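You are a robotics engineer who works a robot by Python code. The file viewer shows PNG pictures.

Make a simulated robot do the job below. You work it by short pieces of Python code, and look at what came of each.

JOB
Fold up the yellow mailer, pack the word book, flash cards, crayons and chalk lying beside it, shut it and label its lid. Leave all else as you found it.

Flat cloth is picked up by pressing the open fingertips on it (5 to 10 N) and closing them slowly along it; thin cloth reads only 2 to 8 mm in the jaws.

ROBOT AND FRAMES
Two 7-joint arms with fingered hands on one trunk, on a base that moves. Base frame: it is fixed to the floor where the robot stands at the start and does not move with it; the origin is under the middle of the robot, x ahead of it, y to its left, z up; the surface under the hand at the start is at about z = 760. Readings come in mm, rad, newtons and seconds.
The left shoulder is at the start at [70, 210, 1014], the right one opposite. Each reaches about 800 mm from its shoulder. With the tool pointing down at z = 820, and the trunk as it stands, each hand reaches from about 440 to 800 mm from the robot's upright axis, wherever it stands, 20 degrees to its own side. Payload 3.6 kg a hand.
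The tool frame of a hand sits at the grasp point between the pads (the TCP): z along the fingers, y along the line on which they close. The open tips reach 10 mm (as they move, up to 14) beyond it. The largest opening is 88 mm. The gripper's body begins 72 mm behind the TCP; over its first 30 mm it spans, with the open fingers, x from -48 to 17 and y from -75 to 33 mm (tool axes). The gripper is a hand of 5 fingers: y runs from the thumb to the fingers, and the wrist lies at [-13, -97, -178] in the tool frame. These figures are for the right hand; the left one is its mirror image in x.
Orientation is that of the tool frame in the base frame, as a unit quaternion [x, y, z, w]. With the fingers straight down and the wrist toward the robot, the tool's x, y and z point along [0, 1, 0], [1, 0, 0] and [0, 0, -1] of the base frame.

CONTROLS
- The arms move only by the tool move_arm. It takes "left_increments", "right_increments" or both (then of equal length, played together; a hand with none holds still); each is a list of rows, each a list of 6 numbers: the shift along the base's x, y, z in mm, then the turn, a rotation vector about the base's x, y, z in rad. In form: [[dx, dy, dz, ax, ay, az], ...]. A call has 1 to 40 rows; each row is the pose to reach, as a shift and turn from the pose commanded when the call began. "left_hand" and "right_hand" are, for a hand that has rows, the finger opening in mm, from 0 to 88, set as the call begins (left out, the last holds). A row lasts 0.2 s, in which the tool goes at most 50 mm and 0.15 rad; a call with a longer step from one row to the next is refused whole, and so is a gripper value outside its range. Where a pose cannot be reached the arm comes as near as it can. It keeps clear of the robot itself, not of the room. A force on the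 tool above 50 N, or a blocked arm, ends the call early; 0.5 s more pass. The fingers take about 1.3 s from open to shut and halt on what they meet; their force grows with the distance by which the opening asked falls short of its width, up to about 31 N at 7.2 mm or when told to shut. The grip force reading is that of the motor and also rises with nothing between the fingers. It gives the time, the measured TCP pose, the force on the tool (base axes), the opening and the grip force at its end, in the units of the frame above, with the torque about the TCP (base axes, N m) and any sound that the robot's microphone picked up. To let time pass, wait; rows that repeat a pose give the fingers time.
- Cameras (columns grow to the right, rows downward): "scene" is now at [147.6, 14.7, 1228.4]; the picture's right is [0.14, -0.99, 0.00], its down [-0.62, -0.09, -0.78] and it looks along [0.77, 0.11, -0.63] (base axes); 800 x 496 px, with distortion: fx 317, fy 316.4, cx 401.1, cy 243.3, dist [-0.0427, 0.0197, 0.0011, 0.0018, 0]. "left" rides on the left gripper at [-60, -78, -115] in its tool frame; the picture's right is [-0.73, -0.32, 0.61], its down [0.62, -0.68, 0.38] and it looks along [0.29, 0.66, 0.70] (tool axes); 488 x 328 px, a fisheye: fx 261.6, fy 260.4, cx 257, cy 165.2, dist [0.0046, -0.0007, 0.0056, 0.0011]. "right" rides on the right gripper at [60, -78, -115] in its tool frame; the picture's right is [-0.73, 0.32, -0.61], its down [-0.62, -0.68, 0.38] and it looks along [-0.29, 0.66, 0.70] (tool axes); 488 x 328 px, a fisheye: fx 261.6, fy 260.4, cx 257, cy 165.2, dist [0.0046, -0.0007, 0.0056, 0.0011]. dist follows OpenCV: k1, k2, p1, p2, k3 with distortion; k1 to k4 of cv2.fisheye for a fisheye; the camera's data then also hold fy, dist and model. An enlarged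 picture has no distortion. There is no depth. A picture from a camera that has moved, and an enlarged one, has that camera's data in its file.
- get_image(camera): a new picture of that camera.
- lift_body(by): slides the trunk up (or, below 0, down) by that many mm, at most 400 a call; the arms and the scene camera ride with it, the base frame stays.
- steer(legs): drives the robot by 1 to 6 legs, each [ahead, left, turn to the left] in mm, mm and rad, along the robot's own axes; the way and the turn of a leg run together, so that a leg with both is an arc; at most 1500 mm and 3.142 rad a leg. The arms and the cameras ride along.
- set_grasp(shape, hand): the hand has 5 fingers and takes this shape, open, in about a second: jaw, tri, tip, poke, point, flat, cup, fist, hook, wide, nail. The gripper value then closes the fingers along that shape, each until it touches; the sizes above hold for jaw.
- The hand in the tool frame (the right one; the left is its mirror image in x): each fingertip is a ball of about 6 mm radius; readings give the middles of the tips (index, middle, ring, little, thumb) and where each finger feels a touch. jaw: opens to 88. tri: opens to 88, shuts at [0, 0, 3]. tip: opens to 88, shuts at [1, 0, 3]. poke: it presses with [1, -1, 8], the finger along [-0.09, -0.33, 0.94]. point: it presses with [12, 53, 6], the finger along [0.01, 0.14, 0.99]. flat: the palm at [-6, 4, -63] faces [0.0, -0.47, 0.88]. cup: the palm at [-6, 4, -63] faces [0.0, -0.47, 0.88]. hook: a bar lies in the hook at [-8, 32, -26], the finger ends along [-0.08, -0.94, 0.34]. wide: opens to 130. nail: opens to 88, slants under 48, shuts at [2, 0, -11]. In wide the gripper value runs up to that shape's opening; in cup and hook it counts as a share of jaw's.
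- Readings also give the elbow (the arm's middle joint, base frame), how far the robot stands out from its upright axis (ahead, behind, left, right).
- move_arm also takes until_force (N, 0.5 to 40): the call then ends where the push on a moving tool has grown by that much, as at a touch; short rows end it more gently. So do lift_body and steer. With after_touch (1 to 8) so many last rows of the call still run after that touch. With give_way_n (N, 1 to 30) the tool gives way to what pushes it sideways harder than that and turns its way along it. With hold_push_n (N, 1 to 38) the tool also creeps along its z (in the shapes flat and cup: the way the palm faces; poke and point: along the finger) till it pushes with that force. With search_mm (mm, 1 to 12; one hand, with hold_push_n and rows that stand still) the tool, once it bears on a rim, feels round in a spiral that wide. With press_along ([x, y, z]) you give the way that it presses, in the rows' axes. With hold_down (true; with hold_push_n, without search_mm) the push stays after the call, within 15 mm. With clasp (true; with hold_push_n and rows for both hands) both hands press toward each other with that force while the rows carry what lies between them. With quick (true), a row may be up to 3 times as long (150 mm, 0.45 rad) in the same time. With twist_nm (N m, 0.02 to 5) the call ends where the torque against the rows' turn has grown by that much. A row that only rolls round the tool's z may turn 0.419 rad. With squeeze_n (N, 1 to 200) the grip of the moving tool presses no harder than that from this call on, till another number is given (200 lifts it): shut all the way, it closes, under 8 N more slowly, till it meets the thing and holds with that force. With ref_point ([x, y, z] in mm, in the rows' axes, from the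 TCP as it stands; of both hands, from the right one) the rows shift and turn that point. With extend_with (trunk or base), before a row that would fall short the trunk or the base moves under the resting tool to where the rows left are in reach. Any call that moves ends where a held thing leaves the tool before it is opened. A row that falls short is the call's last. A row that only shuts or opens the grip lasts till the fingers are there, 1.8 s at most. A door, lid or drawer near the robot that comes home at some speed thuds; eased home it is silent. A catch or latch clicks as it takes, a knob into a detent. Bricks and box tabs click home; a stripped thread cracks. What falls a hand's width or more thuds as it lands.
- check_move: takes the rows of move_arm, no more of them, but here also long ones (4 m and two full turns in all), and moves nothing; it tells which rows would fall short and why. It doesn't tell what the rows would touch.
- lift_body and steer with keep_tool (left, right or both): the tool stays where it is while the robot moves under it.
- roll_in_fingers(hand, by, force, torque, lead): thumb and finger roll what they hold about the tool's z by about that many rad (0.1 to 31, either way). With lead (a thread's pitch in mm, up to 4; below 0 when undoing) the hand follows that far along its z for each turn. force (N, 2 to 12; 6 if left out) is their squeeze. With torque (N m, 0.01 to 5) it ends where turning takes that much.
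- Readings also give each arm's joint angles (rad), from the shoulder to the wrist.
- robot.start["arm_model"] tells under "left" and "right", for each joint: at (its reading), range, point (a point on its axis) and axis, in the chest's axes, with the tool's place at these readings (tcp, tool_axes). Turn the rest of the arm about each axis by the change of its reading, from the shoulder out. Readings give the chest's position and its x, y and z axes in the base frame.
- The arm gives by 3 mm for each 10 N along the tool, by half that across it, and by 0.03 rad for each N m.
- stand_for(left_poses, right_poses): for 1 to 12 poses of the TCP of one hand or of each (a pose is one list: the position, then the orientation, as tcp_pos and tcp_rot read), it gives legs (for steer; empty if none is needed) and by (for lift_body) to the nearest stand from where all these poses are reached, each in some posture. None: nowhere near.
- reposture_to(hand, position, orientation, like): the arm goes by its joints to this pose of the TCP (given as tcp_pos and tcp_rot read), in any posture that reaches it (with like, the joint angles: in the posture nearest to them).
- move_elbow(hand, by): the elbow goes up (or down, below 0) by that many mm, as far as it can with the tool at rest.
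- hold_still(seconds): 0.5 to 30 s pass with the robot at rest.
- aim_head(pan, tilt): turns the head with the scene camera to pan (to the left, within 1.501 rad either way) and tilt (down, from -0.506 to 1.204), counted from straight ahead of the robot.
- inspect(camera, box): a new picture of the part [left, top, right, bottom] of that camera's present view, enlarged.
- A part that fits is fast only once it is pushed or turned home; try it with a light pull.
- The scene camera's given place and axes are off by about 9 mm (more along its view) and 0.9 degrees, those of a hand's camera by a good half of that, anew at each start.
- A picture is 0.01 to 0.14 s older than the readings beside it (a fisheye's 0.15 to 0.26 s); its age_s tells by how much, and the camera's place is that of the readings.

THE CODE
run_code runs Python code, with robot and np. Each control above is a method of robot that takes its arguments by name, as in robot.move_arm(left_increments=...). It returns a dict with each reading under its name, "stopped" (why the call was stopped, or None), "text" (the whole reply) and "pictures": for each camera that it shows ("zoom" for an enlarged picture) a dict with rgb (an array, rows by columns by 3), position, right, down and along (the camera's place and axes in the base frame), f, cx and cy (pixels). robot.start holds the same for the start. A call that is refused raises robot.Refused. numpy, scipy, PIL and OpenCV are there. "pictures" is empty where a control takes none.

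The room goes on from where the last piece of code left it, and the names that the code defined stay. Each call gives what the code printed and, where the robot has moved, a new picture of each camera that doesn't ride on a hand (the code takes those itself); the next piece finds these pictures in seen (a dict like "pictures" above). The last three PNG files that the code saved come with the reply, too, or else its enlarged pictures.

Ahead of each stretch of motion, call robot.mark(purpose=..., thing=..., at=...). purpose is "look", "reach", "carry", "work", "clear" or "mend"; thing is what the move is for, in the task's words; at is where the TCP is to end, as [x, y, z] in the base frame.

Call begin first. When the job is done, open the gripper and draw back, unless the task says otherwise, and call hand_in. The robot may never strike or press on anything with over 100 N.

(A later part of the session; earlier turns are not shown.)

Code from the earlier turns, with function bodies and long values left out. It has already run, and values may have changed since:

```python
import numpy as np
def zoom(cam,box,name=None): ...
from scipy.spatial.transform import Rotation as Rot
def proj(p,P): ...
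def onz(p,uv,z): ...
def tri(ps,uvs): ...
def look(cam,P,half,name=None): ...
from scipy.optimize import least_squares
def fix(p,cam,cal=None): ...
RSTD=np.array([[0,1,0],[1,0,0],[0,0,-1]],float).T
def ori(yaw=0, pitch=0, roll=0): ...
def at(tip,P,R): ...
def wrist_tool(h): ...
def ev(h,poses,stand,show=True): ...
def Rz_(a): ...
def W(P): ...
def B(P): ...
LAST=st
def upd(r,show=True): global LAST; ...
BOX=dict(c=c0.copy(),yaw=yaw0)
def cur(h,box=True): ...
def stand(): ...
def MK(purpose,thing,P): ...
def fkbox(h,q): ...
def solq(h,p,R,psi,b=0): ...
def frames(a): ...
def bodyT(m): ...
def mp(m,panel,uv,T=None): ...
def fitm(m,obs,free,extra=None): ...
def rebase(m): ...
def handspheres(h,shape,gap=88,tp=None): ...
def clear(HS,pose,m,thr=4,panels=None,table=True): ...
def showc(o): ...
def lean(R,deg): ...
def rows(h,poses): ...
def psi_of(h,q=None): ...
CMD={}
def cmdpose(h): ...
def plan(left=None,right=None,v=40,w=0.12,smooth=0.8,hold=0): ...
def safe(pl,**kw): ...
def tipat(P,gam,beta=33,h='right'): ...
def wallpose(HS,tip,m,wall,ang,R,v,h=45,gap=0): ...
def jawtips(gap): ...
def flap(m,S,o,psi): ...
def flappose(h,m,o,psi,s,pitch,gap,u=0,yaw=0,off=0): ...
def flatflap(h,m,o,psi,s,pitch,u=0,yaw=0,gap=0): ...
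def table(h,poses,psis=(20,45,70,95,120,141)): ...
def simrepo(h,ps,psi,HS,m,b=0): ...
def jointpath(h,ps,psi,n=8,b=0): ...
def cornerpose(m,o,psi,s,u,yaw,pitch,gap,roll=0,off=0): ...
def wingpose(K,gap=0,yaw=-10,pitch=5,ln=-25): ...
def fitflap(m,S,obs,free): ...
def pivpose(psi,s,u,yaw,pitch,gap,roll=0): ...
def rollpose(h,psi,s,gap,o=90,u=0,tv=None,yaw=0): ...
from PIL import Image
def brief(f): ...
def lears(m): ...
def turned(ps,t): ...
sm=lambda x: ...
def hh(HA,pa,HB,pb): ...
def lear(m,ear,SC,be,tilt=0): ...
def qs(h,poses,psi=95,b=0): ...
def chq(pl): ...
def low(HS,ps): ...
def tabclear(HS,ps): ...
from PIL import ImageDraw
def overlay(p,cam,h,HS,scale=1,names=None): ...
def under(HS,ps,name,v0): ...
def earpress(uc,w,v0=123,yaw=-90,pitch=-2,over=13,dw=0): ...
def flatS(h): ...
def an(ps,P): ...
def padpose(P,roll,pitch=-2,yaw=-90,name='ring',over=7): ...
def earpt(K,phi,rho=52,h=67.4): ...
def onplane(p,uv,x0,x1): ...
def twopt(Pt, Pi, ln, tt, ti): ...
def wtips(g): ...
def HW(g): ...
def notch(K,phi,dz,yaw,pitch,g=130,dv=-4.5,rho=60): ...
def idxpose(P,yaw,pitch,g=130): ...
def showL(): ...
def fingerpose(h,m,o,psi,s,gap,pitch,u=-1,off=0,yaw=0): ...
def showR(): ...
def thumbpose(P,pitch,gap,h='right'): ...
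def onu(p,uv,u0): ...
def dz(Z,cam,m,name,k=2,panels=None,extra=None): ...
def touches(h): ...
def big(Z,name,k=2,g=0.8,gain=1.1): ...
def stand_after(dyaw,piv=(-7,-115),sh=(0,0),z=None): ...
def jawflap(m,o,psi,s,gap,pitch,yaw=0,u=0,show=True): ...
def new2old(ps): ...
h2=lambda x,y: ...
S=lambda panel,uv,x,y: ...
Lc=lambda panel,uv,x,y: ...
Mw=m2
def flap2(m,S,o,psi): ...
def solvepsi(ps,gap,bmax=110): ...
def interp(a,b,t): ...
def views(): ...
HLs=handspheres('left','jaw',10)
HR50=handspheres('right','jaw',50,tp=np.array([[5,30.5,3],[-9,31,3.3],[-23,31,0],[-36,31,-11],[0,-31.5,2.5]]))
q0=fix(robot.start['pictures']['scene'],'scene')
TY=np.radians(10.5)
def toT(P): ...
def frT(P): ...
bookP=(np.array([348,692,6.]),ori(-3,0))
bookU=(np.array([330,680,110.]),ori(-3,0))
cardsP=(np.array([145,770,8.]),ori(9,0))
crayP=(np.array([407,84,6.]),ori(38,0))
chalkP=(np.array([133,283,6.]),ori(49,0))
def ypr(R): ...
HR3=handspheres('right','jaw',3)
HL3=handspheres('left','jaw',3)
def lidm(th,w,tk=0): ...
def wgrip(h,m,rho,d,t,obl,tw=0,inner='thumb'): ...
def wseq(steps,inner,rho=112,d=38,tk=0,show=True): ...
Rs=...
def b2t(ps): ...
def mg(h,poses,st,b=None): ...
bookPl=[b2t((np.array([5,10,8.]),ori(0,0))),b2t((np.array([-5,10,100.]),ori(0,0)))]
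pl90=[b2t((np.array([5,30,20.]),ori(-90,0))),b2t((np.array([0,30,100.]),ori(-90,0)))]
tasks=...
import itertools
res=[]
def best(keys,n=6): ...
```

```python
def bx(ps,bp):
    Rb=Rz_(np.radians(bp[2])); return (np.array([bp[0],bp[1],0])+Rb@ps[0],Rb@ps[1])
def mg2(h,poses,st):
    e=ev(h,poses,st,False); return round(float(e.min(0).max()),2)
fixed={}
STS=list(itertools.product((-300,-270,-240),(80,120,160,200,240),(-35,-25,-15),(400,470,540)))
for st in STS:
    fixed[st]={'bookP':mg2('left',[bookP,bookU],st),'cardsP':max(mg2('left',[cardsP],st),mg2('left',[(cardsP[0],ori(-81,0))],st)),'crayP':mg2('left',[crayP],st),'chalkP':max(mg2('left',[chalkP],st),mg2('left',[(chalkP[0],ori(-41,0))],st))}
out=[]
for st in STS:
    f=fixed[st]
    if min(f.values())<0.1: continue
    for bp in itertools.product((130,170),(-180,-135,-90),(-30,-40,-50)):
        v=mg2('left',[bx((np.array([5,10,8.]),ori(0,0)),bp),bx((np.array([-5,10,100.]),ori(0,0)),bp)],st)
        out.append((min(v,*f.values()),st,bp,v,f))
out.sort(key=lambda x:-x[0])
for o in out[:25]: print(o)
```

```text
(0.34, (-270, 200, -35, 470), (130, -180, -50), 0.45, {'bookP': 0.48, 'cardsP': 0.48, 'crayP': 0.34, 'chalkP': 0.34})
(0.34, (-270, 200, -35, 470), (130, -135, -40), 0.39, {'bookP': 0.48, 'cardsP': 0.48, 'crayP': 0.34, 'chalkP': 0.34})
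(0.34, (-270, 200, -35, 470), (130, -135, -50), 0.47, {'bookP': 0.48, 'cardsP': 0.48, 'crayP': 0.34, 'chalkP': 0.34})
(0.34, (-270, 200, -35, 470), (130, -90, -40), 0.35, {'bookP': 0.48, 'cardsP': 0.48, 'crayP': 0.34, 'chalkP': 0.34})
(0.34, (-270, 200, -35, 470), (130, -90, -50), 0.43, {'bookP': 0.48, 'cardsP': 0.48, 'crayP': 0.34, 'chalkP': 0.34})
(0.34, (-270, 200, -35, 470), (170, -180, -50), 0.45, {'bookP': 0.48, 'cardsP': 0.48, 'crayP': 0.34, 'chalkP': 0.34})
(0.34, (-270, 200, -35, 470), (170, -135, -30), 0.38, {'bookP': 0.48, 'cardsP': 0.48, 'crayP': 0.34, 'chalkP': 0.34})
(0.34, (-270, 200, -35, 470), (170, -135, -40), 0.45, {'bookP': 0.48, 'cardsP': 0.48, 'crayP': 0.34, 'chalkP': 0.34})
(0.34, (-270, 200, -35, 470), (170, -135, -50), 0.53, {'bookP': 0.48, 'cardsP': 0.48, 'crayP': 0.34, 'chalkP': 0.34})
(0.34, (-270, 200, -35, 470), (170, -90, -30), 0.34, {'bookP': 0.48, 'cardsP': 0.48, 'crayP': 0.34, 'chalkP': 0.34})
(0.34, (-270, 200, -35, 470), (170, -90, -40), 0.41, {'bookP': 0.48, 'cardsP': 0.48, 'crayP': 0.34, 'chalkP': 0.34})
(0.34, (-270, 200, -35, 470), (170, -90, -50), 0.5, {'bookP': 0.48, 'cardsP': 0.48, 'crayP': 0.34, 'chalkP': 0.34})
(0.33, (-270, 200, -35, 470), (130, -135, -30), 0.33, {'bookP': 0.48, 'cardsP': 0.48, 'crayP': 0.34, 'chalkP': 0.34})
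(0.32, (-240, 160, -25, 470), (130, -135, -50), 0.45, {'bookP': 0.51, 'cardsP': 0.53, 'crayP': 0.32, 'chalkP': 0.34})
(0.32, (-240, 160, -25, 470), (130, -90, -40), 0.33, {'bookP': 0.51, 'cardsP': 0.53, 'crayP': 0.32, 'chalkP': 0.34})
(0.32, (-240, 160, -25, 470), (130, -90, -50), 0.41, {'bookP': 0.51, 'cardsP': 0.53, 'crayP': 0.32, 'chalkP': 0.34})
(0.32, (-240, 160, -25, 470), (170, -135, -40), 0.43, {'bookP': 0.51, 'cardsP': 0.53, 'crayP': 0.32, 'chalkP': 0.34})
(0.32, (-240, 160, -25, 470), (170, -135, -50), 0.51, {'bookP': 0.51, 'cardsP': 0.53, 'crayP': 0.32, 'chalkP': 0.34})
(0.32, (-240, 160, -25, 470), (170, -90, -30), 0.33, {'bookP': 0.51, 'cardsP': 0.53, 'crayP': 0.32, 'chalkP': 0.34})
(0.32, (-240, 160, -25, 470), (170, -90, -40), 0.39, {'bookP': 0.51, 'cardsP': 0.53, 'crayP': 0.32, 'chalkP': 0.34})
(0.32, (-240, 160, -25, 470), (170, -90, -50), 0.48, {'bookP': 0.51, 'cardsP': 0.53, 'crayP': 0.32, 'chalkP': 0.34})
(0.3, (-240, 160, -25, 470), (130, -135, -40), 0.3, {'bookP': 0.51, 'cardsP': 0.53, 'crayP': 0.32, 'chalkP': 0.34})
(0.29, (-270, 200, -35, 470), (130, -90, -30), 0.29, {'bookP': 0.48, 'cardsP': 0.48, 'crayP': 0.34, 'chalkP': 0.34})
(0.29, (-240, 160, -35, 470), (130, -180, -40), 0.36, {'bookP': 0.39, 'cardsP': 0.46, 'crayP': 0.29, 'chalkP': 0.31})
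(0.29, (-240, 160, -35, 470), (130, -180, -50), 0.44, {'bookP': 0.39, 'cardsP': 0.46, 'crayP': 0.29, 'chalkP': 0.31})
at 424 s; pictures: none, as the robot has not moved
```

```python
BP=(155,-150,-38); ST=(-260,185,-36,470)
print('book,bookU,cards,cards2,cray,chalk,chalk2,place,placeU')
ev('left',[bookP,bookU,cardsP,(cardsP[0],ori(-81,0)),crayP,chalkP,(chalkP[0],ori(-41,0)),bx((np.array([5,10,8.]),ori(0,0)),BP),bx((np.array([-5,10,100.]),ori(0,0)),BP),bx((np.array([5,40,20.]),ori(-90,0)),BP)],ST)
# box turn in the present box frame
c1=B(frT((BP[0],BP[1],0))); dy=BP[2]-np.degrees(BOX['yaw']-TY); print(c1,dy)
pL,RL=cur('left'); pR,RR=cur('right')
def carried(t): 
    Rb=Rz_(np.radians(dy*t)); return (c1*t+Rb@np.array([pL[0],pL[1]+2,40.5]),Rb@RL)
ev('left',[carried(t) for t in (0,0.5,1)],stand())
def rob2box(x,y,w,yaw,pitch=0,roll=0):
    s=stand(); Rb=Rz_(np.radians(s[2])); return (np.array([s[0],s[1],0])+Rb@np.array([x,y,w]),Rb@ori(yaw,pitch,roll))
Rpark=rob2box(400,-270,215,60,0); ev('right',[Rpark],stand()); print(Rpark[0])
pl=plan(right=[(pR+[-4,-3,25],RR,20),(np.array([-135,20,125.]),ori(32,10),45),(np.array([-130,-180,170.]),ori(42,5),45),(Rpark[0],Rpark[1],45)])
n=len(pl['right']); print(n); pc,Rc=cmdpose('left')
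ts=np.clip((np.arange(1,n+5)-4)/12,0,1); ts=ts*ts*(3-2*ts)
pl['left']=[carried(t) for t in ts]; pl['right']+= [pl['right'][-1]]*4
rr=chq(pl)
for t,a,b in zip(ts,pl['left'],pl['right']):
    m=dict(Mw); m.update(u=c1[0]*t,v=c1[1]*t,yaw=dy*t); print(round(t,2),np.round(b[0]),hh(HR50,b,HLs,a),showc(clear(HR50,b,m,25)))
```

```text
book,bookU,cards,cards2,cray,chalk,chalk2,place,placeU
    [348. 692.   6.] | - m0.51 psi 29 [-87..122] | + m0.51 psi 29 [-87..128]
    [330. 680. 110.] | - m0.45 psi 63 [-129..128] | + m0.39 psi 54 [-129..128]
    [145. 770.   8.] | - m0.47 psi 50 [-129..122] | + m0.47 psi 50 [-129..122]
    [145. 770.   8.] out of reach
    [407.  84.   6.] | - m0.32 psi 126 [-12..128] | + m0.32 psi 126 [-12..128]
    [133. 283.   6.] | - m-0.06 psi 128 [] | + m-0.06 psi 128 []
    [133. 283.   6.] | - m0.33 psi 29 [27..128] | + m0.32 psi 29 [27..128]
    [ 165. -145.    8.] | - m0.48 psi 104 [23..122] | + m0.35 psi 113 [72..122]
    [ 157. -139.  100.] | - m0.39 psi 113 [54..128] | + m0.39 psi 113 [59..128]
    [ 184. -122.   20.] | - m0.63 psi 99 [14..122] | + m0.63 psi 99 [14..128]
[ 65.76 -20.53  -0.  ] -43.13831298757059
    [ -8. 113.  40.] | - m0.65 psi 101 [54..128] | + m0.40 psi 83 [54..128]
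    [67. 98. 40.] | - m0.59 psi 108 [59..128] | + m0.59 psi 108 [59..128]
    [137.  68.  40.] | - m0.42 psi 119 [65..128] | + m0.42 psi 119 [65..128]
    [ -93. -346.  215.] | - m0.40 psi 81 [56..128] | + m0.40 psi 86 [56..128]
[ -92.72 -346.28  215.  ]
15
every row is in reach
0.0 [-91. 104.  67.] (15, 'little', 'palm') middle_tip/iL:-7.4 middle_tip/eFL:-5.1 middle_tip/bL:-4 middle/bL:-2.8 index_tip/oL:-2.3 middle/iL:-2.2 middle_tip/oL:-2.1 middle/oL:-1.7 index_tip/bL:-1.7 middle/eFL:-0.8 index_tip/eFL:0.7 index/oL:1.2 index/bL:1.2 ring_tip/iL:3.8 ring_tip/bL:3.9 index_tip/iL:4.2 ring/bL:4.6 ring/iL:4.6 index/eFL:4.9 index/iL:6.7 ring_tip/eFL:7.3 ring/eFL:8.5 index_tip/F:9.4 ring_tip/oL:10.3 ring/oL:10.3 index/F:13.9 middle_tip/F:15 little_tip/bL:18 little_tip/iL:18 middle/F:20.5 little/bL:21.3 little/iL:21.3 little_tip/eFL:21.9 ring_tip/F:22.1 little_tip/oL:24.2
0.0 [-92. 104.  81.] (16, 'little', 'palm') middle_tip/bL:2 middle_tip/iL:2 middle_tip/oL:3.9 index_tip/oL:4.3 index_tip/bL:4.3 middle_tip/eFL:4.6 index_tip/eFL:7.8 index_tip/iL:8.1 ring_tip/bL:9.4 ring_tip/iL:9.4 middle/bL:11.2 middle/iL:11.3 middle/oL:11.7 index_tip/F:12.3 index/oL:13 index/bL:13 ring_tip/eFL:13.2 middle/eFL:13.2 ring_tip/oL:14.5 index/iL:15.8 ring/bL:15.9 ring/iL:15.9 index/eFL:16.1 middle_tip/F:16.8 ring/eFL:19.2 ring/oL:19.5 index/F:20.6 ring_tip/F:24
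0.0 [-96.  98.  99.] (21, 'ring', 'palm') middle_tip/bL:21.3 middle_tip/iL:21.3 index_tip/oL:21.7 index_tip/bL:21.7 index_tip/iL:22.2 middle_tip/oL:23.3 index_tip/eFL:24.2 index_tip/F:24.3 middle_tip/eFL:24.3
0.0 [-111.   69.  112.] (42, 'index', 'cam') 
0.02 [-128.   29.  122.] (76, 'middle', 'palm') 
0.07 [-134.  -13.  132.] (109, 'middle', 'palm') 
0.16 [-133.  -56.  142.] (145, 'middle', 'palm') 
0.26 [-132. -100.  152.] (184, 'middle', 'palm') 
0.38 [-131. -143.  162.] (224, 'index', 'index') 
0.5 [-127. -186.  172.] (264, 'index', 'index') 
0.62 [-119. -229.  183.] (301, 'index', 'index') 
0.74 [-110. -271.  195.] (336, 'middle', 'palm') 
0.84 [-100. -313.  206.] (367, 'middle', 'palm') 
0.93 [ -94. -342.  214.] (388, 'middle', 'palm') 
0.98 [ -93. -346.  215.] (391, 'middle', 'palm') 
1.0 [ -93. -346.  215.] (391, 'middle', 'palm') 
1.0 [ -93. -346.  215.] (391, 'middle', 'palm') 
1.0 [ -93. -346.  215.] (391, 'middle', 'palm') 
1.0 [ -93. -346.  215.] (391, 'middle', 'palm')
at 424 s; pictures: scene
```

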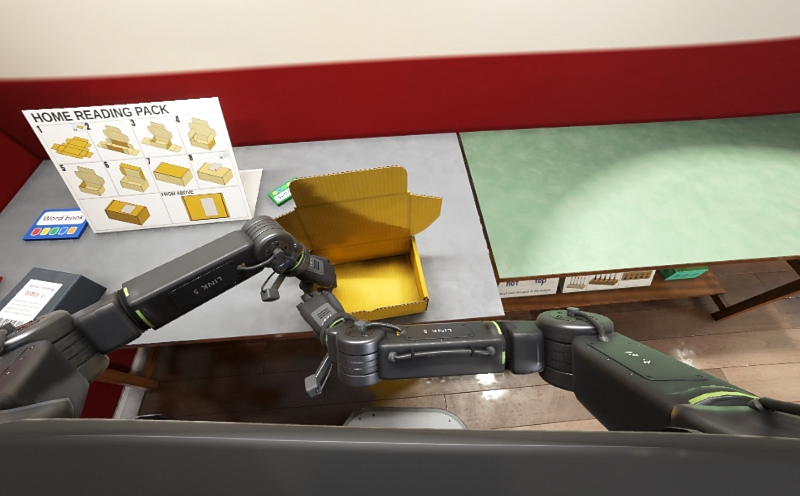

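```python
def carried(t): 
    Rb=Rz_(np.radians(dy*t)); return (c1*t+Rb@np.array([pL[0],pL[1]+2,38.3]),Rb@RL)
pl['left']=[carried(t) for t in ts]
MK('carry','yellow mailer',pl['left'][-1][0])
r=safe(pl,squeeze_n=25); showL(); print(touches('left'))
Mw.update(u=c1[0],v=c1[1],yaw=dy); rebase(Mw)
Zs=look('scene',W((10,0,90)),125); dz(Zs,'scene',Mw,'a.png',1)
Zr=look('right',W((0,100,20)),70); big(Zr,'b.png',2,0.8,1.1)
```

```text
t 428.3 stopped: None base [180.1, -302.2, 0.078] chest z 1252.4
  L box [133.6  67.7  38.1] ypr [-133.1  -19.    -0. ] F [ 0.3 -0.8  0.5] gap 10.6 grip 24.6 q [1.025, 0.438, -1.391, 0.948, -1.614, 1.264, 1.431]
  R box [ -91.  -347.3  212.4] ypr [49.2  0.4  0.2] F [0.6 0.  0.6] gap 50.1 grip 0.1 q [1.297, 1.484, -1.63, 2.129, 1.716, -0.716, -0.565]
  > left_mean force: [-0.09, 0.09, 0.55]
  > left_touch: [[-0.1, 6.1, 3.1], [6.6, 6.5, 4.6], [22.9, 3.3, -0.4], -, [0.8, -4.6, 0.1]]
  > right_mean force: [-0.24, 0.15, 0.07]
  > left joints allow a turn about the tool's z of: [0.524, -1.396]
  > right joints allow a turn about the tool's z of: [1.396, -2.269]
   tips [[128.4, 63.1, 33.6], [134.1, 55.2, 34.5], [139.9, 73.4, 39.9]] Fbox [ 0.3 -0.8  0.5] tool [[-0.7, 8.0, 2.0], [0.7, -8.6, 1.1]]
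[[130.3, 64.3, 33.2], [135.3, 59.8, 31.6], [148.1, 49.7, 37.4], None, [137.2, 70.3, 39.5]]
{'c': array([ 664.64, -185.14,  761.8 ]), 'yaw': np.float64(-0.4799655442984406)} stand [-371.5 -328.4   32.1  490.6]
at 428 s; pictures: scene, a.png, b.png
```

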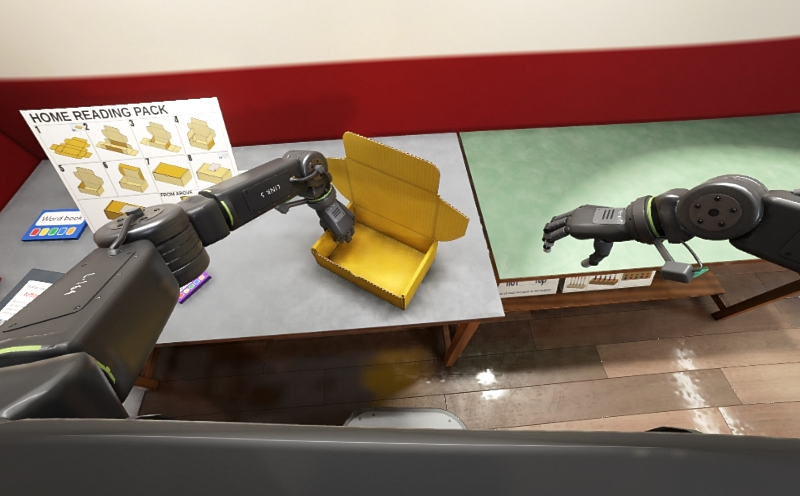

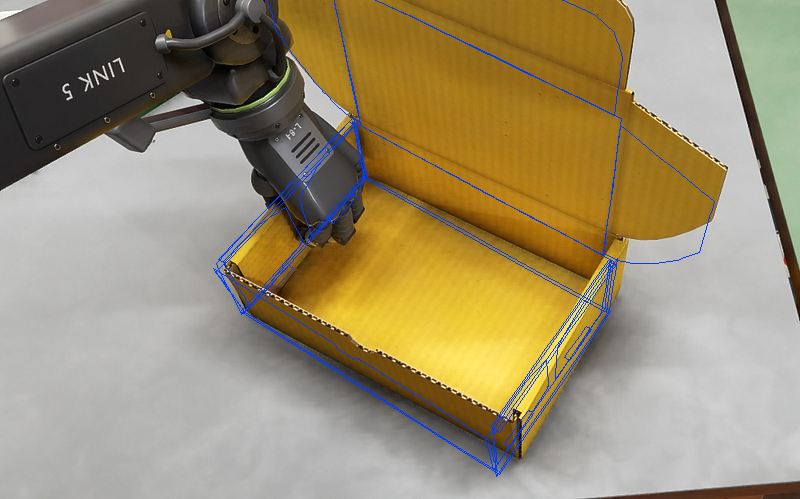

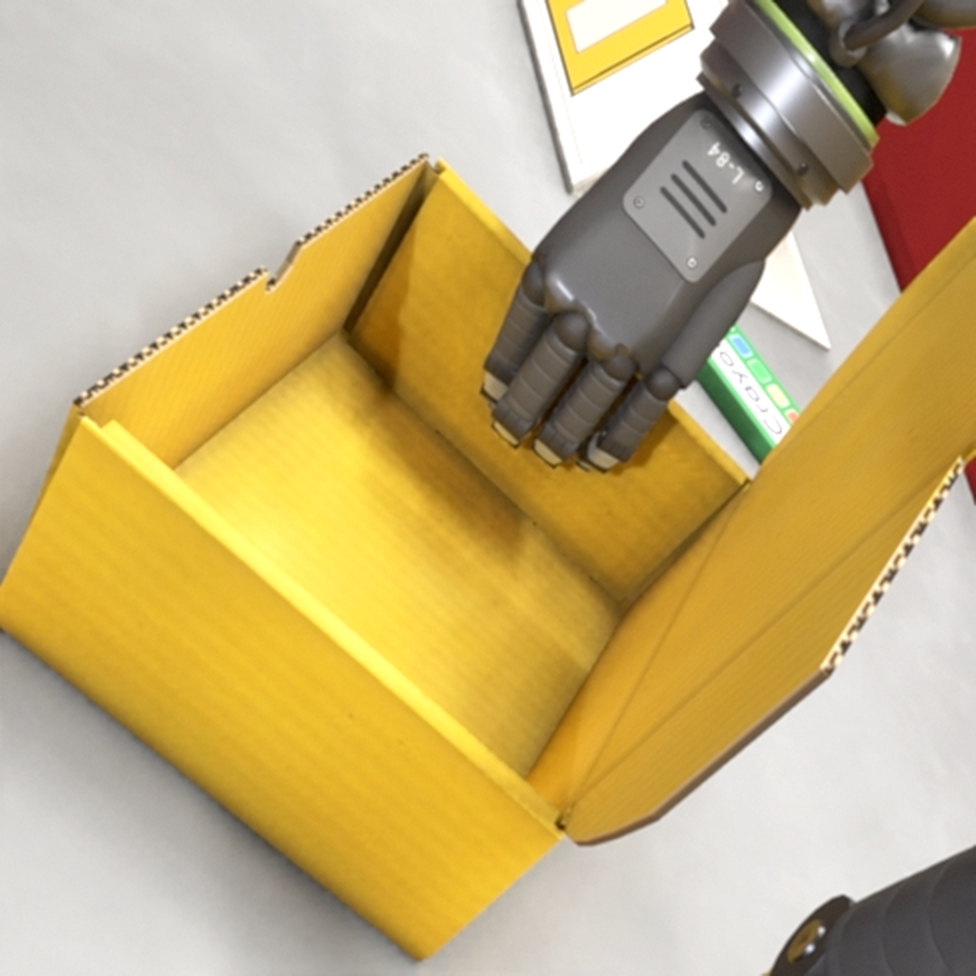

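```python
S=lambda panel,uv,x,y:('scene',Zs,panel,uv,np.array([x,y],float))
obs=[S('F',(-151.5,116,-1.5),226,266),S('F',(-151.5,-116,-1.5),516,418),S('oR',(-78,-118.5,-3),522,458),S('oR',(-78,-194,-1.5),520,414),S('oR',(78,-194,-1.5),626,239),S('lid',(301.5,-107.5),633,93),S('wR',(272.5,-173.5),726,166),S('wR',(217,-173.5),711,222),S('oR',(78,-118.5,-3),618,290)]
m2=fitm(Mw,obs,['u','v','yaw','F','lid']); Mw=m2; rebase(Mw); print(toT(BOX['c']),np.degrees(BOX['yaw']-TY))
pL,RL=cur('left'); CMD['left']=None
Lpark=rob2box(300,470,175,25,0); print(Lpark[0],ypr(Lpark[1]),pL,ypr(RL))
Lw=[(pL+[0,1,62],ori(-92,-17),30),(pL+[-40,25,100],ori(-75,-12),45),((pL+Lpark[0])/2+[-5,40,45],ori(-15,-5),48),(Lpark[0],Lpark[1],48)]
pl=plan(left=Lw,w=0.14); pl['left']=[(pL,RL)]+pl['left']; print(len(pl['left'])); rr=chq(pl)
for i,a in enumerate(pl['left']): print(np.round(a[0]),np.round(toT(W(a[0]))),ypr(a[1]),showc(clear(handspheres('left','jaw',min(88,10+14*i)),a,Mw,6)))
```

```text
{'u': 11.6, 'v': -0.8, 'yaw': 3.9, 'F': 87.5, 'lid': -1.1} res mm [-0.2  0.  -0.6 -0.5 -0.1  0.9 -0.1  1.5  0.4 -1.8 -0.5 -1.1  0.1  1.1 -0.3 -0.5  1.3  0.1]
{'c': array([ 674.54, -191.15,  761.8 ]), 'yaw': np.float64(-0.41156803976976775)} stand [-404.5 -300.7   28.2  490.6]
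[ 163.64 -157.71    0.  ] -34.08111166128011
[-362.44  255.3   175.  ] [53. -0.  0.] [-14.69 112.79  38.1 ] [-94. -19.  -0.]
24
left hand would fall short: row 17, 18, 19, 20, 21, 22, 23, 24 (row 17: joint 7 at its end (1 is at the shoulder); short by 21.0 mm and 0.14 rad; another posture of the arm reaches the last pose; with extend_with the robot looks for a place from which the rows are in reach)
[-15. 113.  38.] [215. -56.  38.] [-94. -19.  -0.] thumb/oL:-6.9 thumb/bL:-6.8 thumb_tip/oL:-1.6 thumb/eFL:-1.2 thumb/iL:-0.4 index_tip/iL:-0.2 middle_tip/iL:0.8 thumb_tip/eFL:1.4 ring_tip/iL:2.7 index_tip/eFL:3.3 middle_tip/eFL:4.3 thumb_tip/iL:4.9
[-15. 113.  41.] [215. -56.  41.] [-94. -19.  -0.] thumb/oL:-2.3 thumb/bL:-2.3 thumb/iL:4 thumb/eFL:4.2 thumb_tip/oL:5.3 index_tip/iL:5.7
[-15. 113.  62.] [215. -56.  62.] [-93. -18.   0.] 
[-16. 115.  90.] [214. -54.  90.] [-92. -17.   0.] 
[-28. 122. 112.] [209. -42. 112.] [-87. -15.   0.] 
[-45. 132. 129.] [200. -23. 129.] [-79. -13.   0.] 
[-63. 143. 138.] [191.  -4. 138.] [-71. -12.   0.] 
[-82. 154. 141.] [183.  16. 141.] [-63. -11.   1.] 
[-100.  166.  142.] [174.  35. 142.] [-56. -10.   1.] 
[-118.  177.  144.] [165.  55. 144.] [-48.  -9.   1.] 
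[-136.  188.  146.] [157.  74. 146.] [-40.  -8.   1.] 
[-154.  200.  148.] [148.  94. 148.] [-32.  -7.   1.] 
[-172.  211.  149.] [139. 113. 149.] [-24.  -6.   0.] 
[-191.  221.  151.] [130. 132. 151.] [-16.  -5.   0.] 
[-210.  227.  154.] [117. 148. 154.] [-8. -5.  0.] 
[-229.  231.  157.] [103. 162. 157.] [-1. -4.  1.] 
[-249.  234.  159.] [ 89. 176. 159.] [ 7. -3.  1.] 
[-269.  238.  162.] [ 74. 190. 162.] [15. -3.  1.] 
[-288.  242.  165.] [ 60. 204. 165.] [23. -2.  1.] 
[-308.  245.  167.] [ 46. 218. 167.] [31. -2.  1.] 
[-327.  249.  170.] [ 32. 232. 170.] [39. -1.  0.] 
[-347.  252.  173.] [ 18. 246. 173.] [47. -0.  0.] 
[-360.  255.  175.] [  8. 255. 175.] [52. -0.  0.] 
[-362.  255.  175.] [  7. 257. 175.] [53. -0.  0.]
at 428 s; pictures: scene
```

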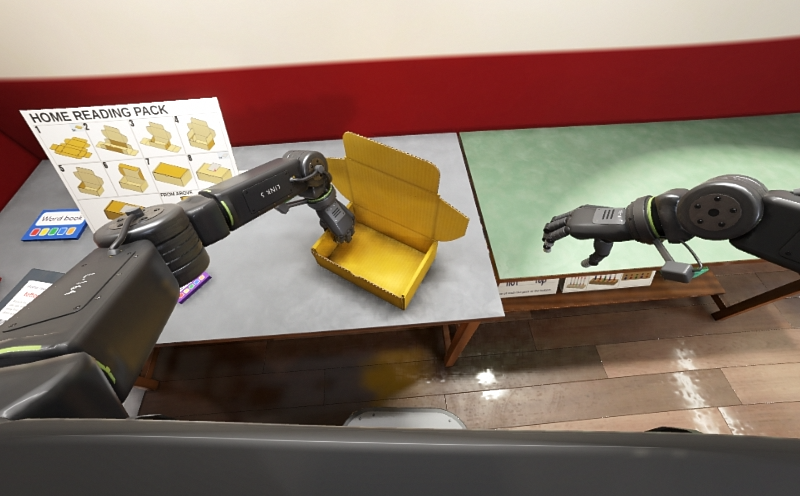

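```python
up=(pL+[-25,15,85],ori(-88,-12))
print(solq('left',*up,95,1))
for psi_ in (30,60,90):
    for b in (0,1): print(psi_,b,[np.round(x,2) for x in solq('left',*Lpark,psi_,b)])
q0_,_=solq('left',*up,95,1); q1_,_=solq('left',*Lpark,70,0)
for t in np.linspace(0,1,9):
    pp,RR_,P=fkbox('left',q0_+(q1_-q0_)*t); print(round(t,2),np.round(pp),np.round(toT(W(pp))),ypr(RR_),'elbow',np.round(toT(W(P[3]))))
```

```text
(array([ 1.29,  0.67, -1.67,  1.21, -1.22,  1.22,  1.53]), np.float64(0.19298439270475987))
30 0 [array([-0.37,  0.28,  0.84,  2.28,  0.56, -1.49, -0.01]), np.float64(-0.08)]
30 1 [array([-0.37,  0.28,  0.84,  2.28, -2.58,  1.49,  3.14]), np.float64(-0.13)]
60 0 [array([-0.74,  0.61,  0.76,  2.28,  0.68, -1.21,  0.4 ]), np.float64(0.21)]
60 1 [array([-0.74,  0.61,  0.76,  2.28, -2.47,  1.21, -2.74]), np.float64(0.21)]
90 0 [array([ 1.93,  2.2 , -2.3 ,  2.28,  0.66, -0.9 ,  0.83]), np.float64(0.23)]
90 1 [array([ 1.93,  2.2 , -2.3 ,  2.28, -2.48,  0.9 , -2.31]), np.float64(0.23)]
0.0 [-40. 129. 124.] [203. -29. 124.] [-88. -12.   0.] elbow [ 12. 163. 417.]
0.12 [ 13.  16. 140.] [ 183. -152.  140.] [-76.  16.  16.] elbow [-13. 167. 362.]
0.25 [ 52. -13. 194.] [ 199. -197.  194.] [-51.  42.  19.] elbow [-50. 175. 315.]
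0.38 [ 62.  38. 234.] [ 236. -161.  234.] [-24.  57.  10.] elbow [-99. 186. 279.]
0.5 [ 29. 128. 236.] [260. -68. 236.] [-1. 57. -2.] elbow [-155.  198.  258.]
0.62 [-46. 213. 209.] [245.  44. 209.] [ 20.  47. -11.] elbow [-216.  212.  252.]
0.75 [-150.  264.  178.] [188. 145. 178.] [ 38.  32. -12.] elbow [-277.  227.  263.]
0.88 [-261.  277.  164.] [103. 218. 164.] [50. 16. -8.] elbow [-333.  240.  290.]
1.0 [-362.  256.  176.] [  7. 258. 176.] [53.  0. -0.] elbow [-381.  252.  333.]
at 428 s; pictures: none, as the robot has not moved
```

```python
def okp(pl):
    rr=robot.check_move(**{h+'_increments':rows(h,ps) for h,ps in pl.items()}); return 'every row' in rr['text'],rr['text']
good=[]
for P in ((-150,205,175),(-210,230,180)):
    for yw in (-45,-30,-15):
        for pt in (25,38,50):
            Lw=[(pL+[0,1,60],ori(-92,-17),30),(pL+[-40,30,105],ori(-78,-4),45),(np.array(P,float),ori(yw,pt),48),(Lpark[0],Lpark[1],48)]
            pl=plan(left=Lw,w=0.145); ok,t=okp(pl); print(P,yw,pt,len(pl['left']),ok,'' if ok else t[28:110])
```

```text
(-150, 205, 175) -45 25 25 True 
(-150, 205, 175) -45 38 26 True 
(-150, 205, 175) -45 50 28 True 
(-150, 205, 175) -30 25 24 True 
(-150, 205, 175) -30 38 26 True 
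(-150, 205, 175) -30 50 27 True 
(-150, 205, 175) -15 25 24 True 
(-150, 205, 175) -15 38 25 True 
(-150, 205, 175) -15 50 27 True 
(-210, 230, 180) -45 25 25 True 
(-210, 230, 180) -45 38 26 True 
(-210, 230, 180) -45 50 28 True 
(-210, 230, 180) -30 25 24 True 
(-210, 230, 180) -30 38 26 True 
(-210, 230, 180) -30 50 27 True 
(-210, 230, 180) -15 25 24 True 
(-210, 230, 180) -15 38 25 True 
(-210, 230, 180) -15 50 27 True
at 428 s; pictures: scene
```

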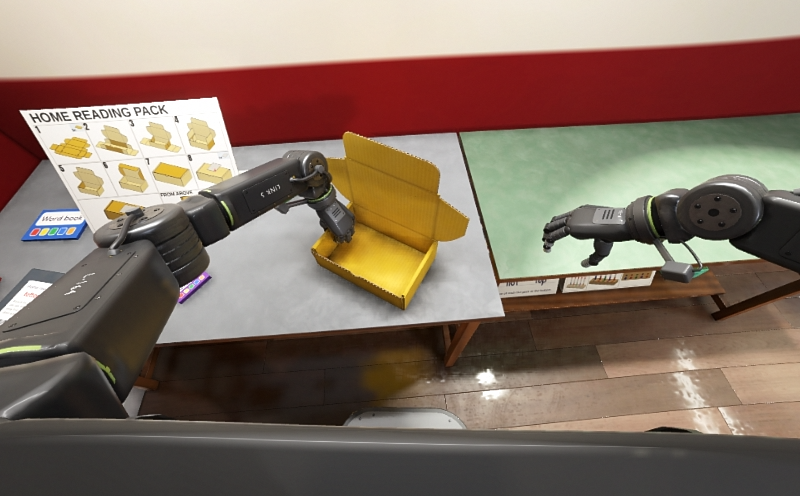

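```python
qn=fix(seen['scene'],'scene')
for nm,a,b in (('TL',(402,200),(21,110)),('TR',(763,194),(221,98))):
    X,e=tri([q0,qn],[np.array(a)/2,np.array(b)]); print(nm,np.round(toT(X)),e)
Lpark=rob2box(290,450,175,25,0)
Lw=[(pL+[0,1,60],ori(-92,-17),30),(pL+[-40,30,105],ori(-78,-4),45),(np.array([-150,205,175.]),ori(-30,28),48),(Lpark[0],Lpark[1],48)]
pl=plan(left=Lw,w=0.145); pl['left']=[(pL,RL)]+pl['left']
MK('clear','yellow mailer',Lpark[0])
r=safe(pl,left_hand=88)
```

```text
TL [461. 592. 263.] [0.5741174579127293, 0.5741174579126935]
TR [477. 170. 257.] [3.0824150395587973, 3.082415039558611]
t 439.4 stopped: None base [180.1, -302.2, 0.078] chest z 1250.1
  L box [-360.   234.8  176. ] ypr [52.9 -0.7  0. ] F [-0.4 -0.3  0.1] gap 81.7 grip 0.1 q [1.197, 2.0, -1.878, 2.36, 0.431, -0.726, 1.389]
  R box [  71.6 -348.9  213.7] ypr [88.4  0.4  0.2] F [ 0.4 -0.4  0.1] gap 50.1 grip 0.1 q [1.299, 1.478, -1.627, 2.124, 1.719, -0.721, -0.565]
  > left joints allow a turn about the tool's z of: [5.76, -0.698]
at 439 s; pictures: scene
```

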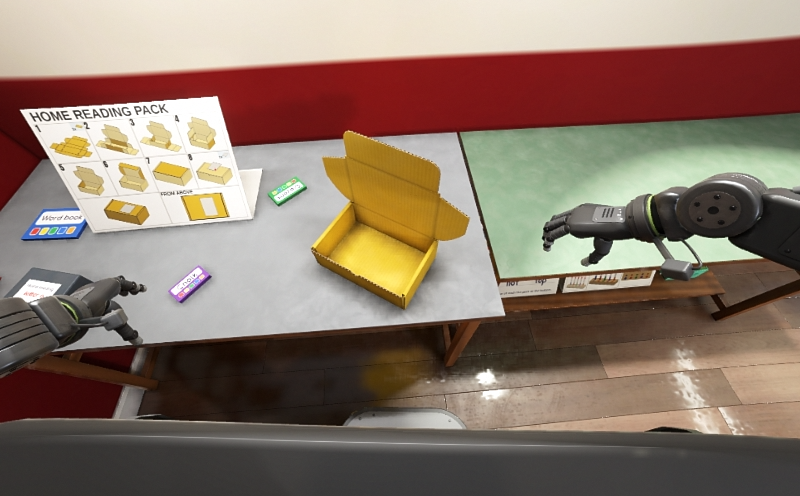

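```python
Zcr1=zoom('scene',[240,165,320,215]); big(Zcr1,'a.png',1,1,1)
Zch1=zoom('scene',[152,260,230,308]); big(Zch1,'b.png',1,1,1)
Zbk1=zoom('scene',[14,196,98,248]); big(Zbk1,'c.png',1,1,1)
```

```text
at 442 s; pictures: a.png, b.png, c.png
```

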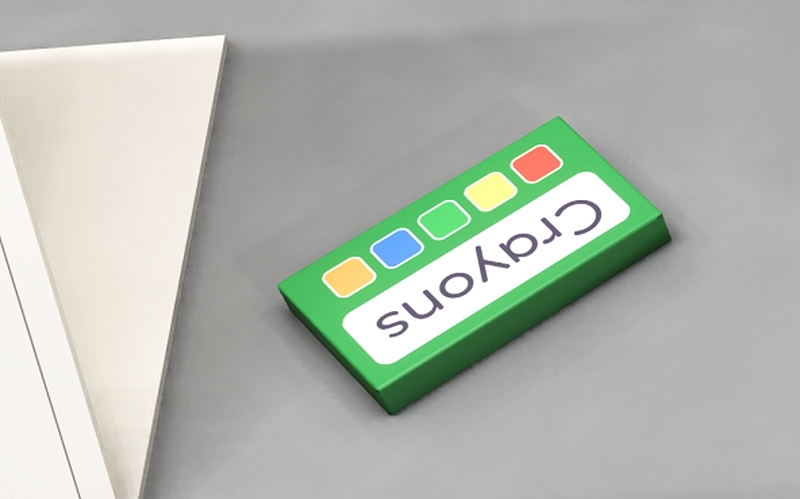

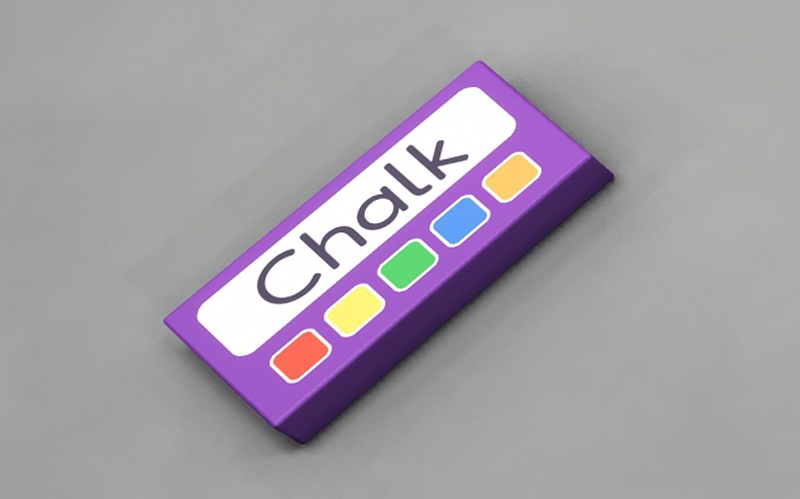

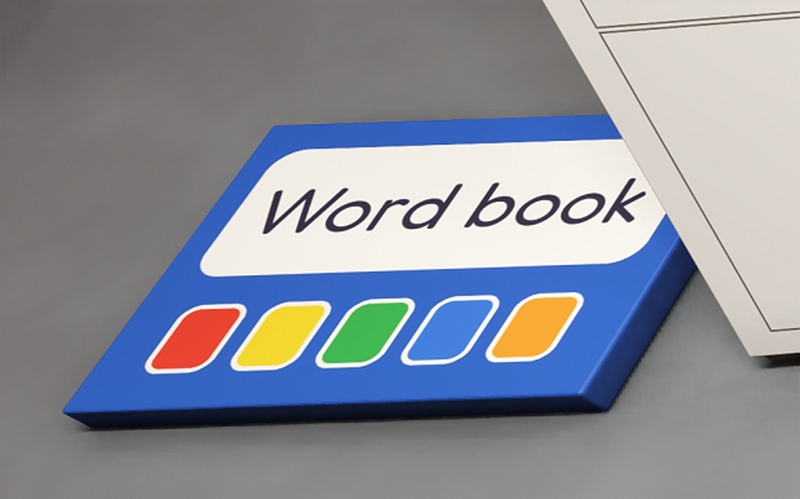

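```python
def blk(x):
    a,l,yw,L_,W_,H_=x[:6]; Rb=Rz_(np.radians(yw))
    return lambda i,j,k: frT(np.array([a,l,-2.8])+Rb@np.array([i*L_/2,j*W_/2,k*H_]))
def fitblk(x0,obs,fixdims=False):
    x0=np.array(x0,float)
    def res(x):
        f=blk(x); o=[]
        for cam,p,ijk,px in obs:
            q=fix(p,cam); P=f(*ijk); o+=list((proj(q,P)[0]-np.array(px))*((P-q['position'])@q['along'])/q['f'])
        return np.r_[o,(x-x0)*np.array([.001]*3+[3 if fixdims else .001]*3)]
    s=least_squares(res,x0); print('a,l,yaw,L,W,H',np.round(s.x,1),'res',np.round(s.fun[:-6],1)); return s.x
oCR=[('scene',Zcr1,(-1,1,1),(277,286)),('scene',Zcr1,(1,1,1),(560,116)),('scene',Zcr1,(1,-1,1),(662,212)),('scene',Zcr1,(-1,-1,1),(379,391)),('scene',Zcr1,(1,-1,0),(672,239)),('scene',Zcr1,(-1,-1,0),(393,417))]
CR=fitblk([407,84,-52,90,50,12],oCR)
oCH=[('scene',Zch1,(-1,1,1),(163,321)),('scene',Zch1,(1,1,1),(481,59)),('scene',Zch1,(1,-1,1),(589,156)),('scene',Zch1,(-1,-1,1),(275,427)),('scene',Zch1,(1,-1,0),(615,179)),('scene',Zch1,(-1,-1,0),(303,445))]
CH=fitblk([133,283,-41,85,42,12],oCH)
oBK=[('scene',Zbk1,(-1,1,1),(274,125)),('scene',Zbk1,(-1,-1,1),(61,412)),('scene',Zbk1,(1,-1,1),(582,395)),('scene',Zbk1,(-1,-1,0),(89,430)),('scene',Zbk1,(1,-1,0),(605,411))]
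BK=fitblk([348,692,-93,140,100,11],oBK)
print('board foot',toT(onz(fix(Zcr1,'scene'),(226,37),761).ravel()),'board L',toT(onz(fix(Zbk1,'scene'),(750,356),762).ravel()))
x,y,hd=LAST['robot x, y, heading']; tg=frT((-260,185,0)); th=np.radians(10.5-36)-hd
d=Rz_(-hd)@(tg-[x,y,0]); bv=Rz_(-th/2)@d/(2*np.sin(th/2)/th); print(d,bv,th)
robot.mark(purpose='reach',thing='word book',at=frT((260,390,175)).round().tolist())
r=upd(robot.steer(legs=[[float(bv[0]),float(bv[1]),float(th)]])); print(toT(r['chest position']),np.degrees(r['robot x, y, heading'][2]-TY))
```

```text
a,l,yaw,L,W,H [406.4  85.4 -50.8  94.7  53.   11.5] res [ 0.2  0.1 -0.3  0.   0.1  0.  -0.1 -0.1  0.2  0.1 -0.1 -0.1]
a,l,yaw,L,W,H [135.2 286.4 -41.   84.4  44.2  11.4] res [ 0.1 -0.1 -0.3  0.4  0.4  0.1 -0.4 -0.1  0.1 -0.3  0.1  0. ]
a,l,yaw,L,W,H [351.1 696.2 -92.6 140.2 100.4   7.6] res [ 0.1  0.1 -0.2  0.4 -0.2  0.1  0.1 -0.4  0.2 -0.2]
board foot [509.14 173.83  -0.8 ] board L [310.84 593.22   0.2 ]
[ 44.29 368.49 761.8 ] [-53.1  371.63 770.55] -0.5230589592585541
t 445.0 stopped: None base [198.5, 71.2, -0.451] chest z 1250.5
  L box [-230.4  485.2  176.8] ypr [22.8 -0.6  0.2] F [-0.2 -0.2  0.8] gap 81.7 grip 0.1 q [1.197, 1.997, -1.878, 2.361, 0.428, -0.735, 1.389]
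  R box [-153.9 -236.4  212.7] ypr [57.9  0.4  0.3] F [ 0.8 -0.1  0.2] gap 50.1 grip 0.1 q [1.299, 1.48, -1.628, 2.126, 1.717, -0.721, -0.564]
[-257.89  185.1   488.7 ] -36.34039656040013
at 445 s; pictures: scene
```

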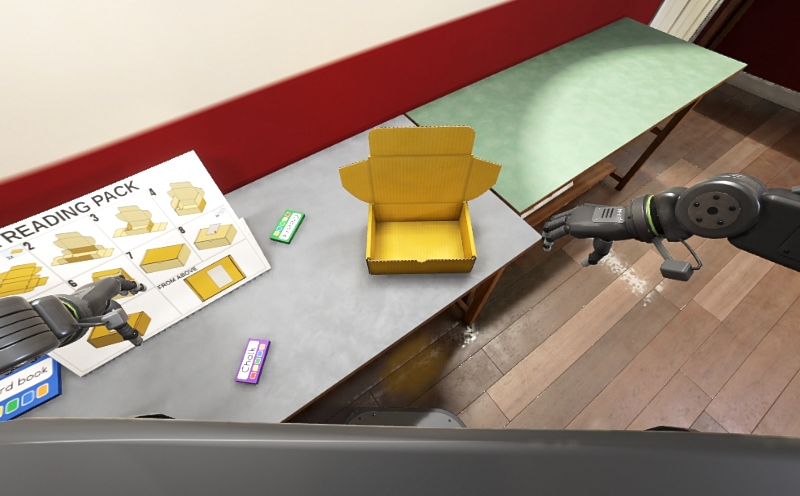

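```python
Zs=look('scene',W((20,0,100)),125); dz(Zs,'scene',Mw,'a.png',1)
Zbd=zoom('scene',[150,240,270,315]); big(Zbd,'b.png',1,1,1)
Zbd2=zoom('scene',[130,195,260,276]); big(Zbd2,'c.png',1,1,1)
Zcr2=zoom('scene',[248,200,328,250]); Zch2=zoom('scene',[208,332,298,388])
```

```text
at 448 s; pictures: a.png, b.png, c.png
```

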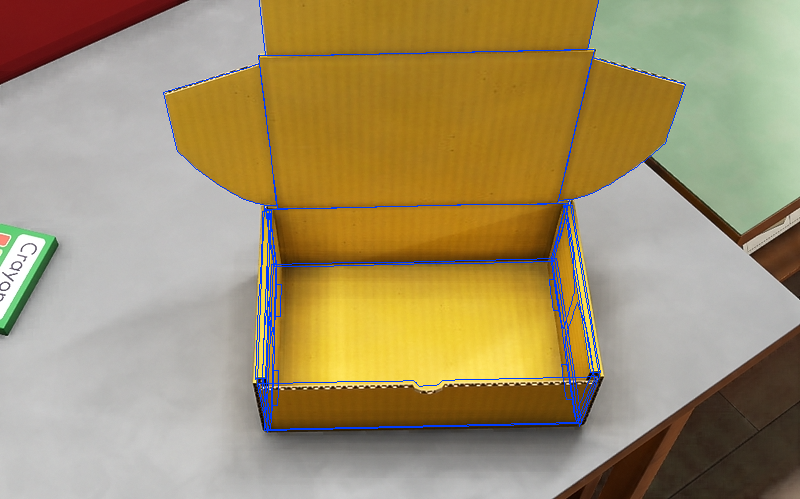

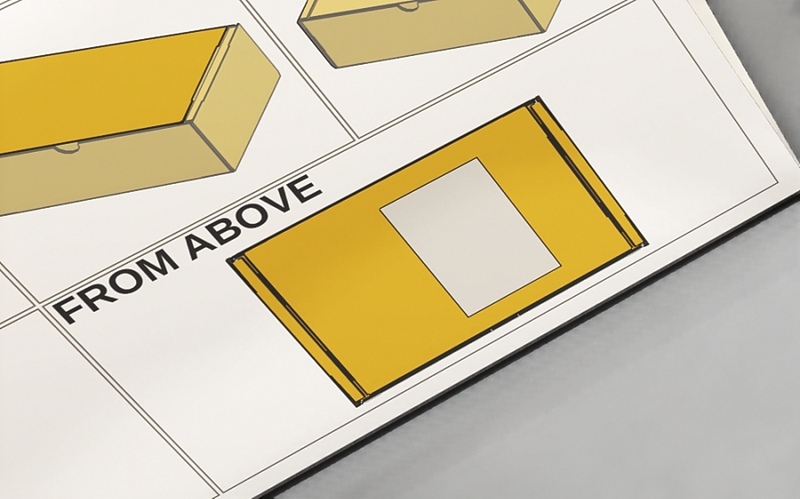

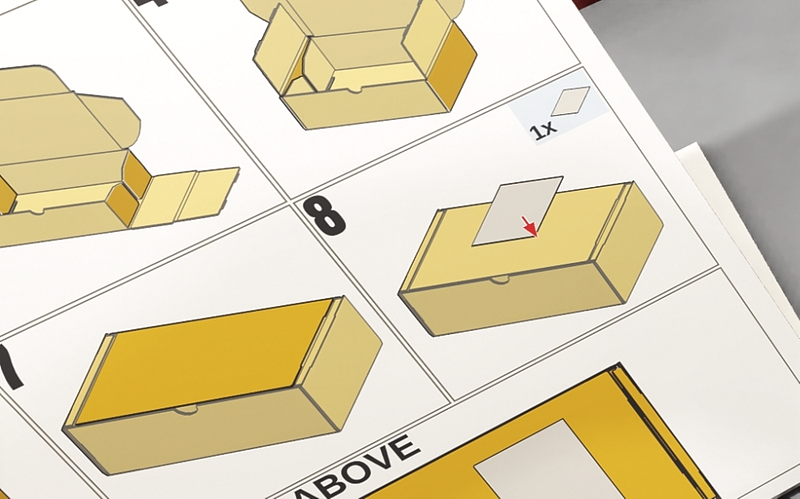

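```python
def dblk(Z,cam,x,name=None,k=1,I=None):
    q=fix(Z,cam); 
    if I is None: I=Image.fromarray(Z['rgb']); I=I.resize((I.width*k,I.height*k),Image.LANCZOS)
    d=ImageDraw.Draw(I); f=blk(x); cs=[(-1,-1),(1,-1),(1,1),(-1,1),(-1,-1)]
    for z in (0,1):
        P=np.concatenate([np.linspace(f(*cs[i],z),f(*cs[i+1],z),6) for i in range(4)]); d.line([tuple((u+0.5)*k) for u in proj(q,P)],fill=(255,0,0) if z else (255,255,0),width=1)
    if name: I.save(name)
    return I
dblk(Zcr2,'scene',CR,'a.png'); dblk(Zch2,'scene',CH,'b.png')
```

```text
at 448 s; pictures: a.png, b.png
```

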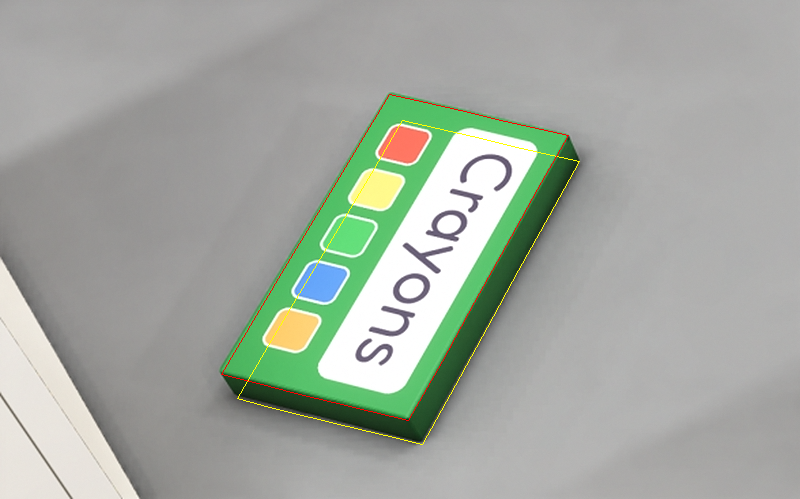

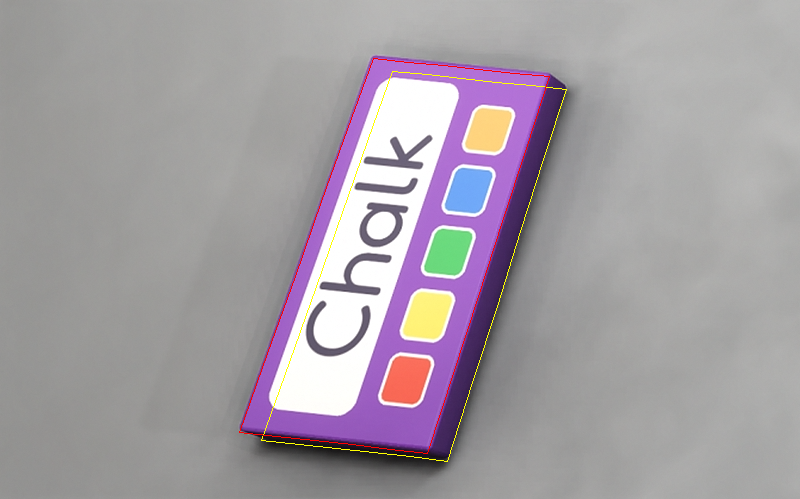

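```python
import cv2
Hh=cv2.getPerspectiveTransform(np.float32([(227,260),(539,97),(648,245),(357,406)]),np.float32([(78,120),(78,-120),(-78,-120),(-78,120)]))
LB=cv2.perspectiveTransform(np.float32([[(380,209),(477,157),(561,266),(469,317)]]),Hh)[0]; print(np.round(LB,1),LB.mean(0))
robot.mark(purpose='look',thing='word book and flash cards',at=np.round(LAST['left_tcp_pos']).tolist())
r=upd(robot.aim_head(pan=1.25,tilt=0.85),False)
```

```text
[[ 57.5  17.8]
 [ 58.1 -58.6]
 [-57.  -58.4]
 [-57.3  17.6]] [  0.31 -20.42]
at 450 s; pictures: scene
```

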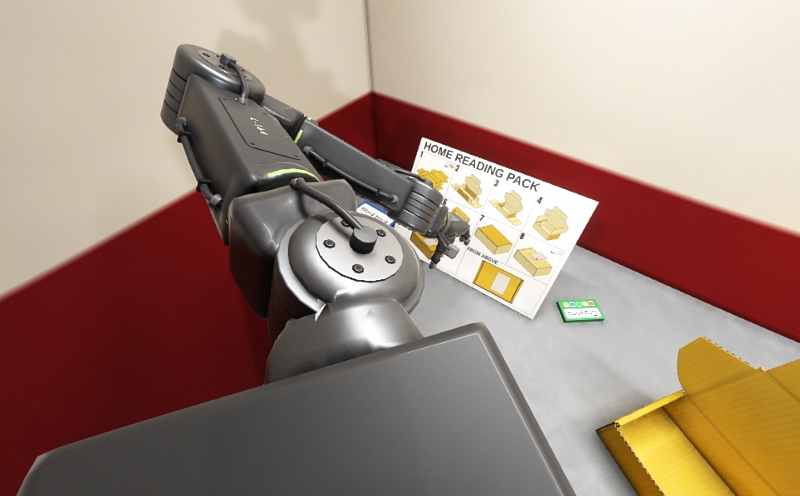

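```python
Pl=robot.get_image(camera='left')['pictures']['left']; dblk(Pl,'left',BK,'a.png',2)
print(toT(Pl['position']),toT(LAST['left_elbow']),toT(LAST['left_tcp_pos']),psi_of('left'))
Zbk2=zoom('scene',[340,190,410,234]); dblk(Zbk2,'scene',BK,'b.png')
```

```text
[157.93 333.   291.5 ] [ 15.2  607.71 517.4 ] [243.75 375.16 175.1 ] (117, '-')
at 453 s; pictures: a.png, b.png
```

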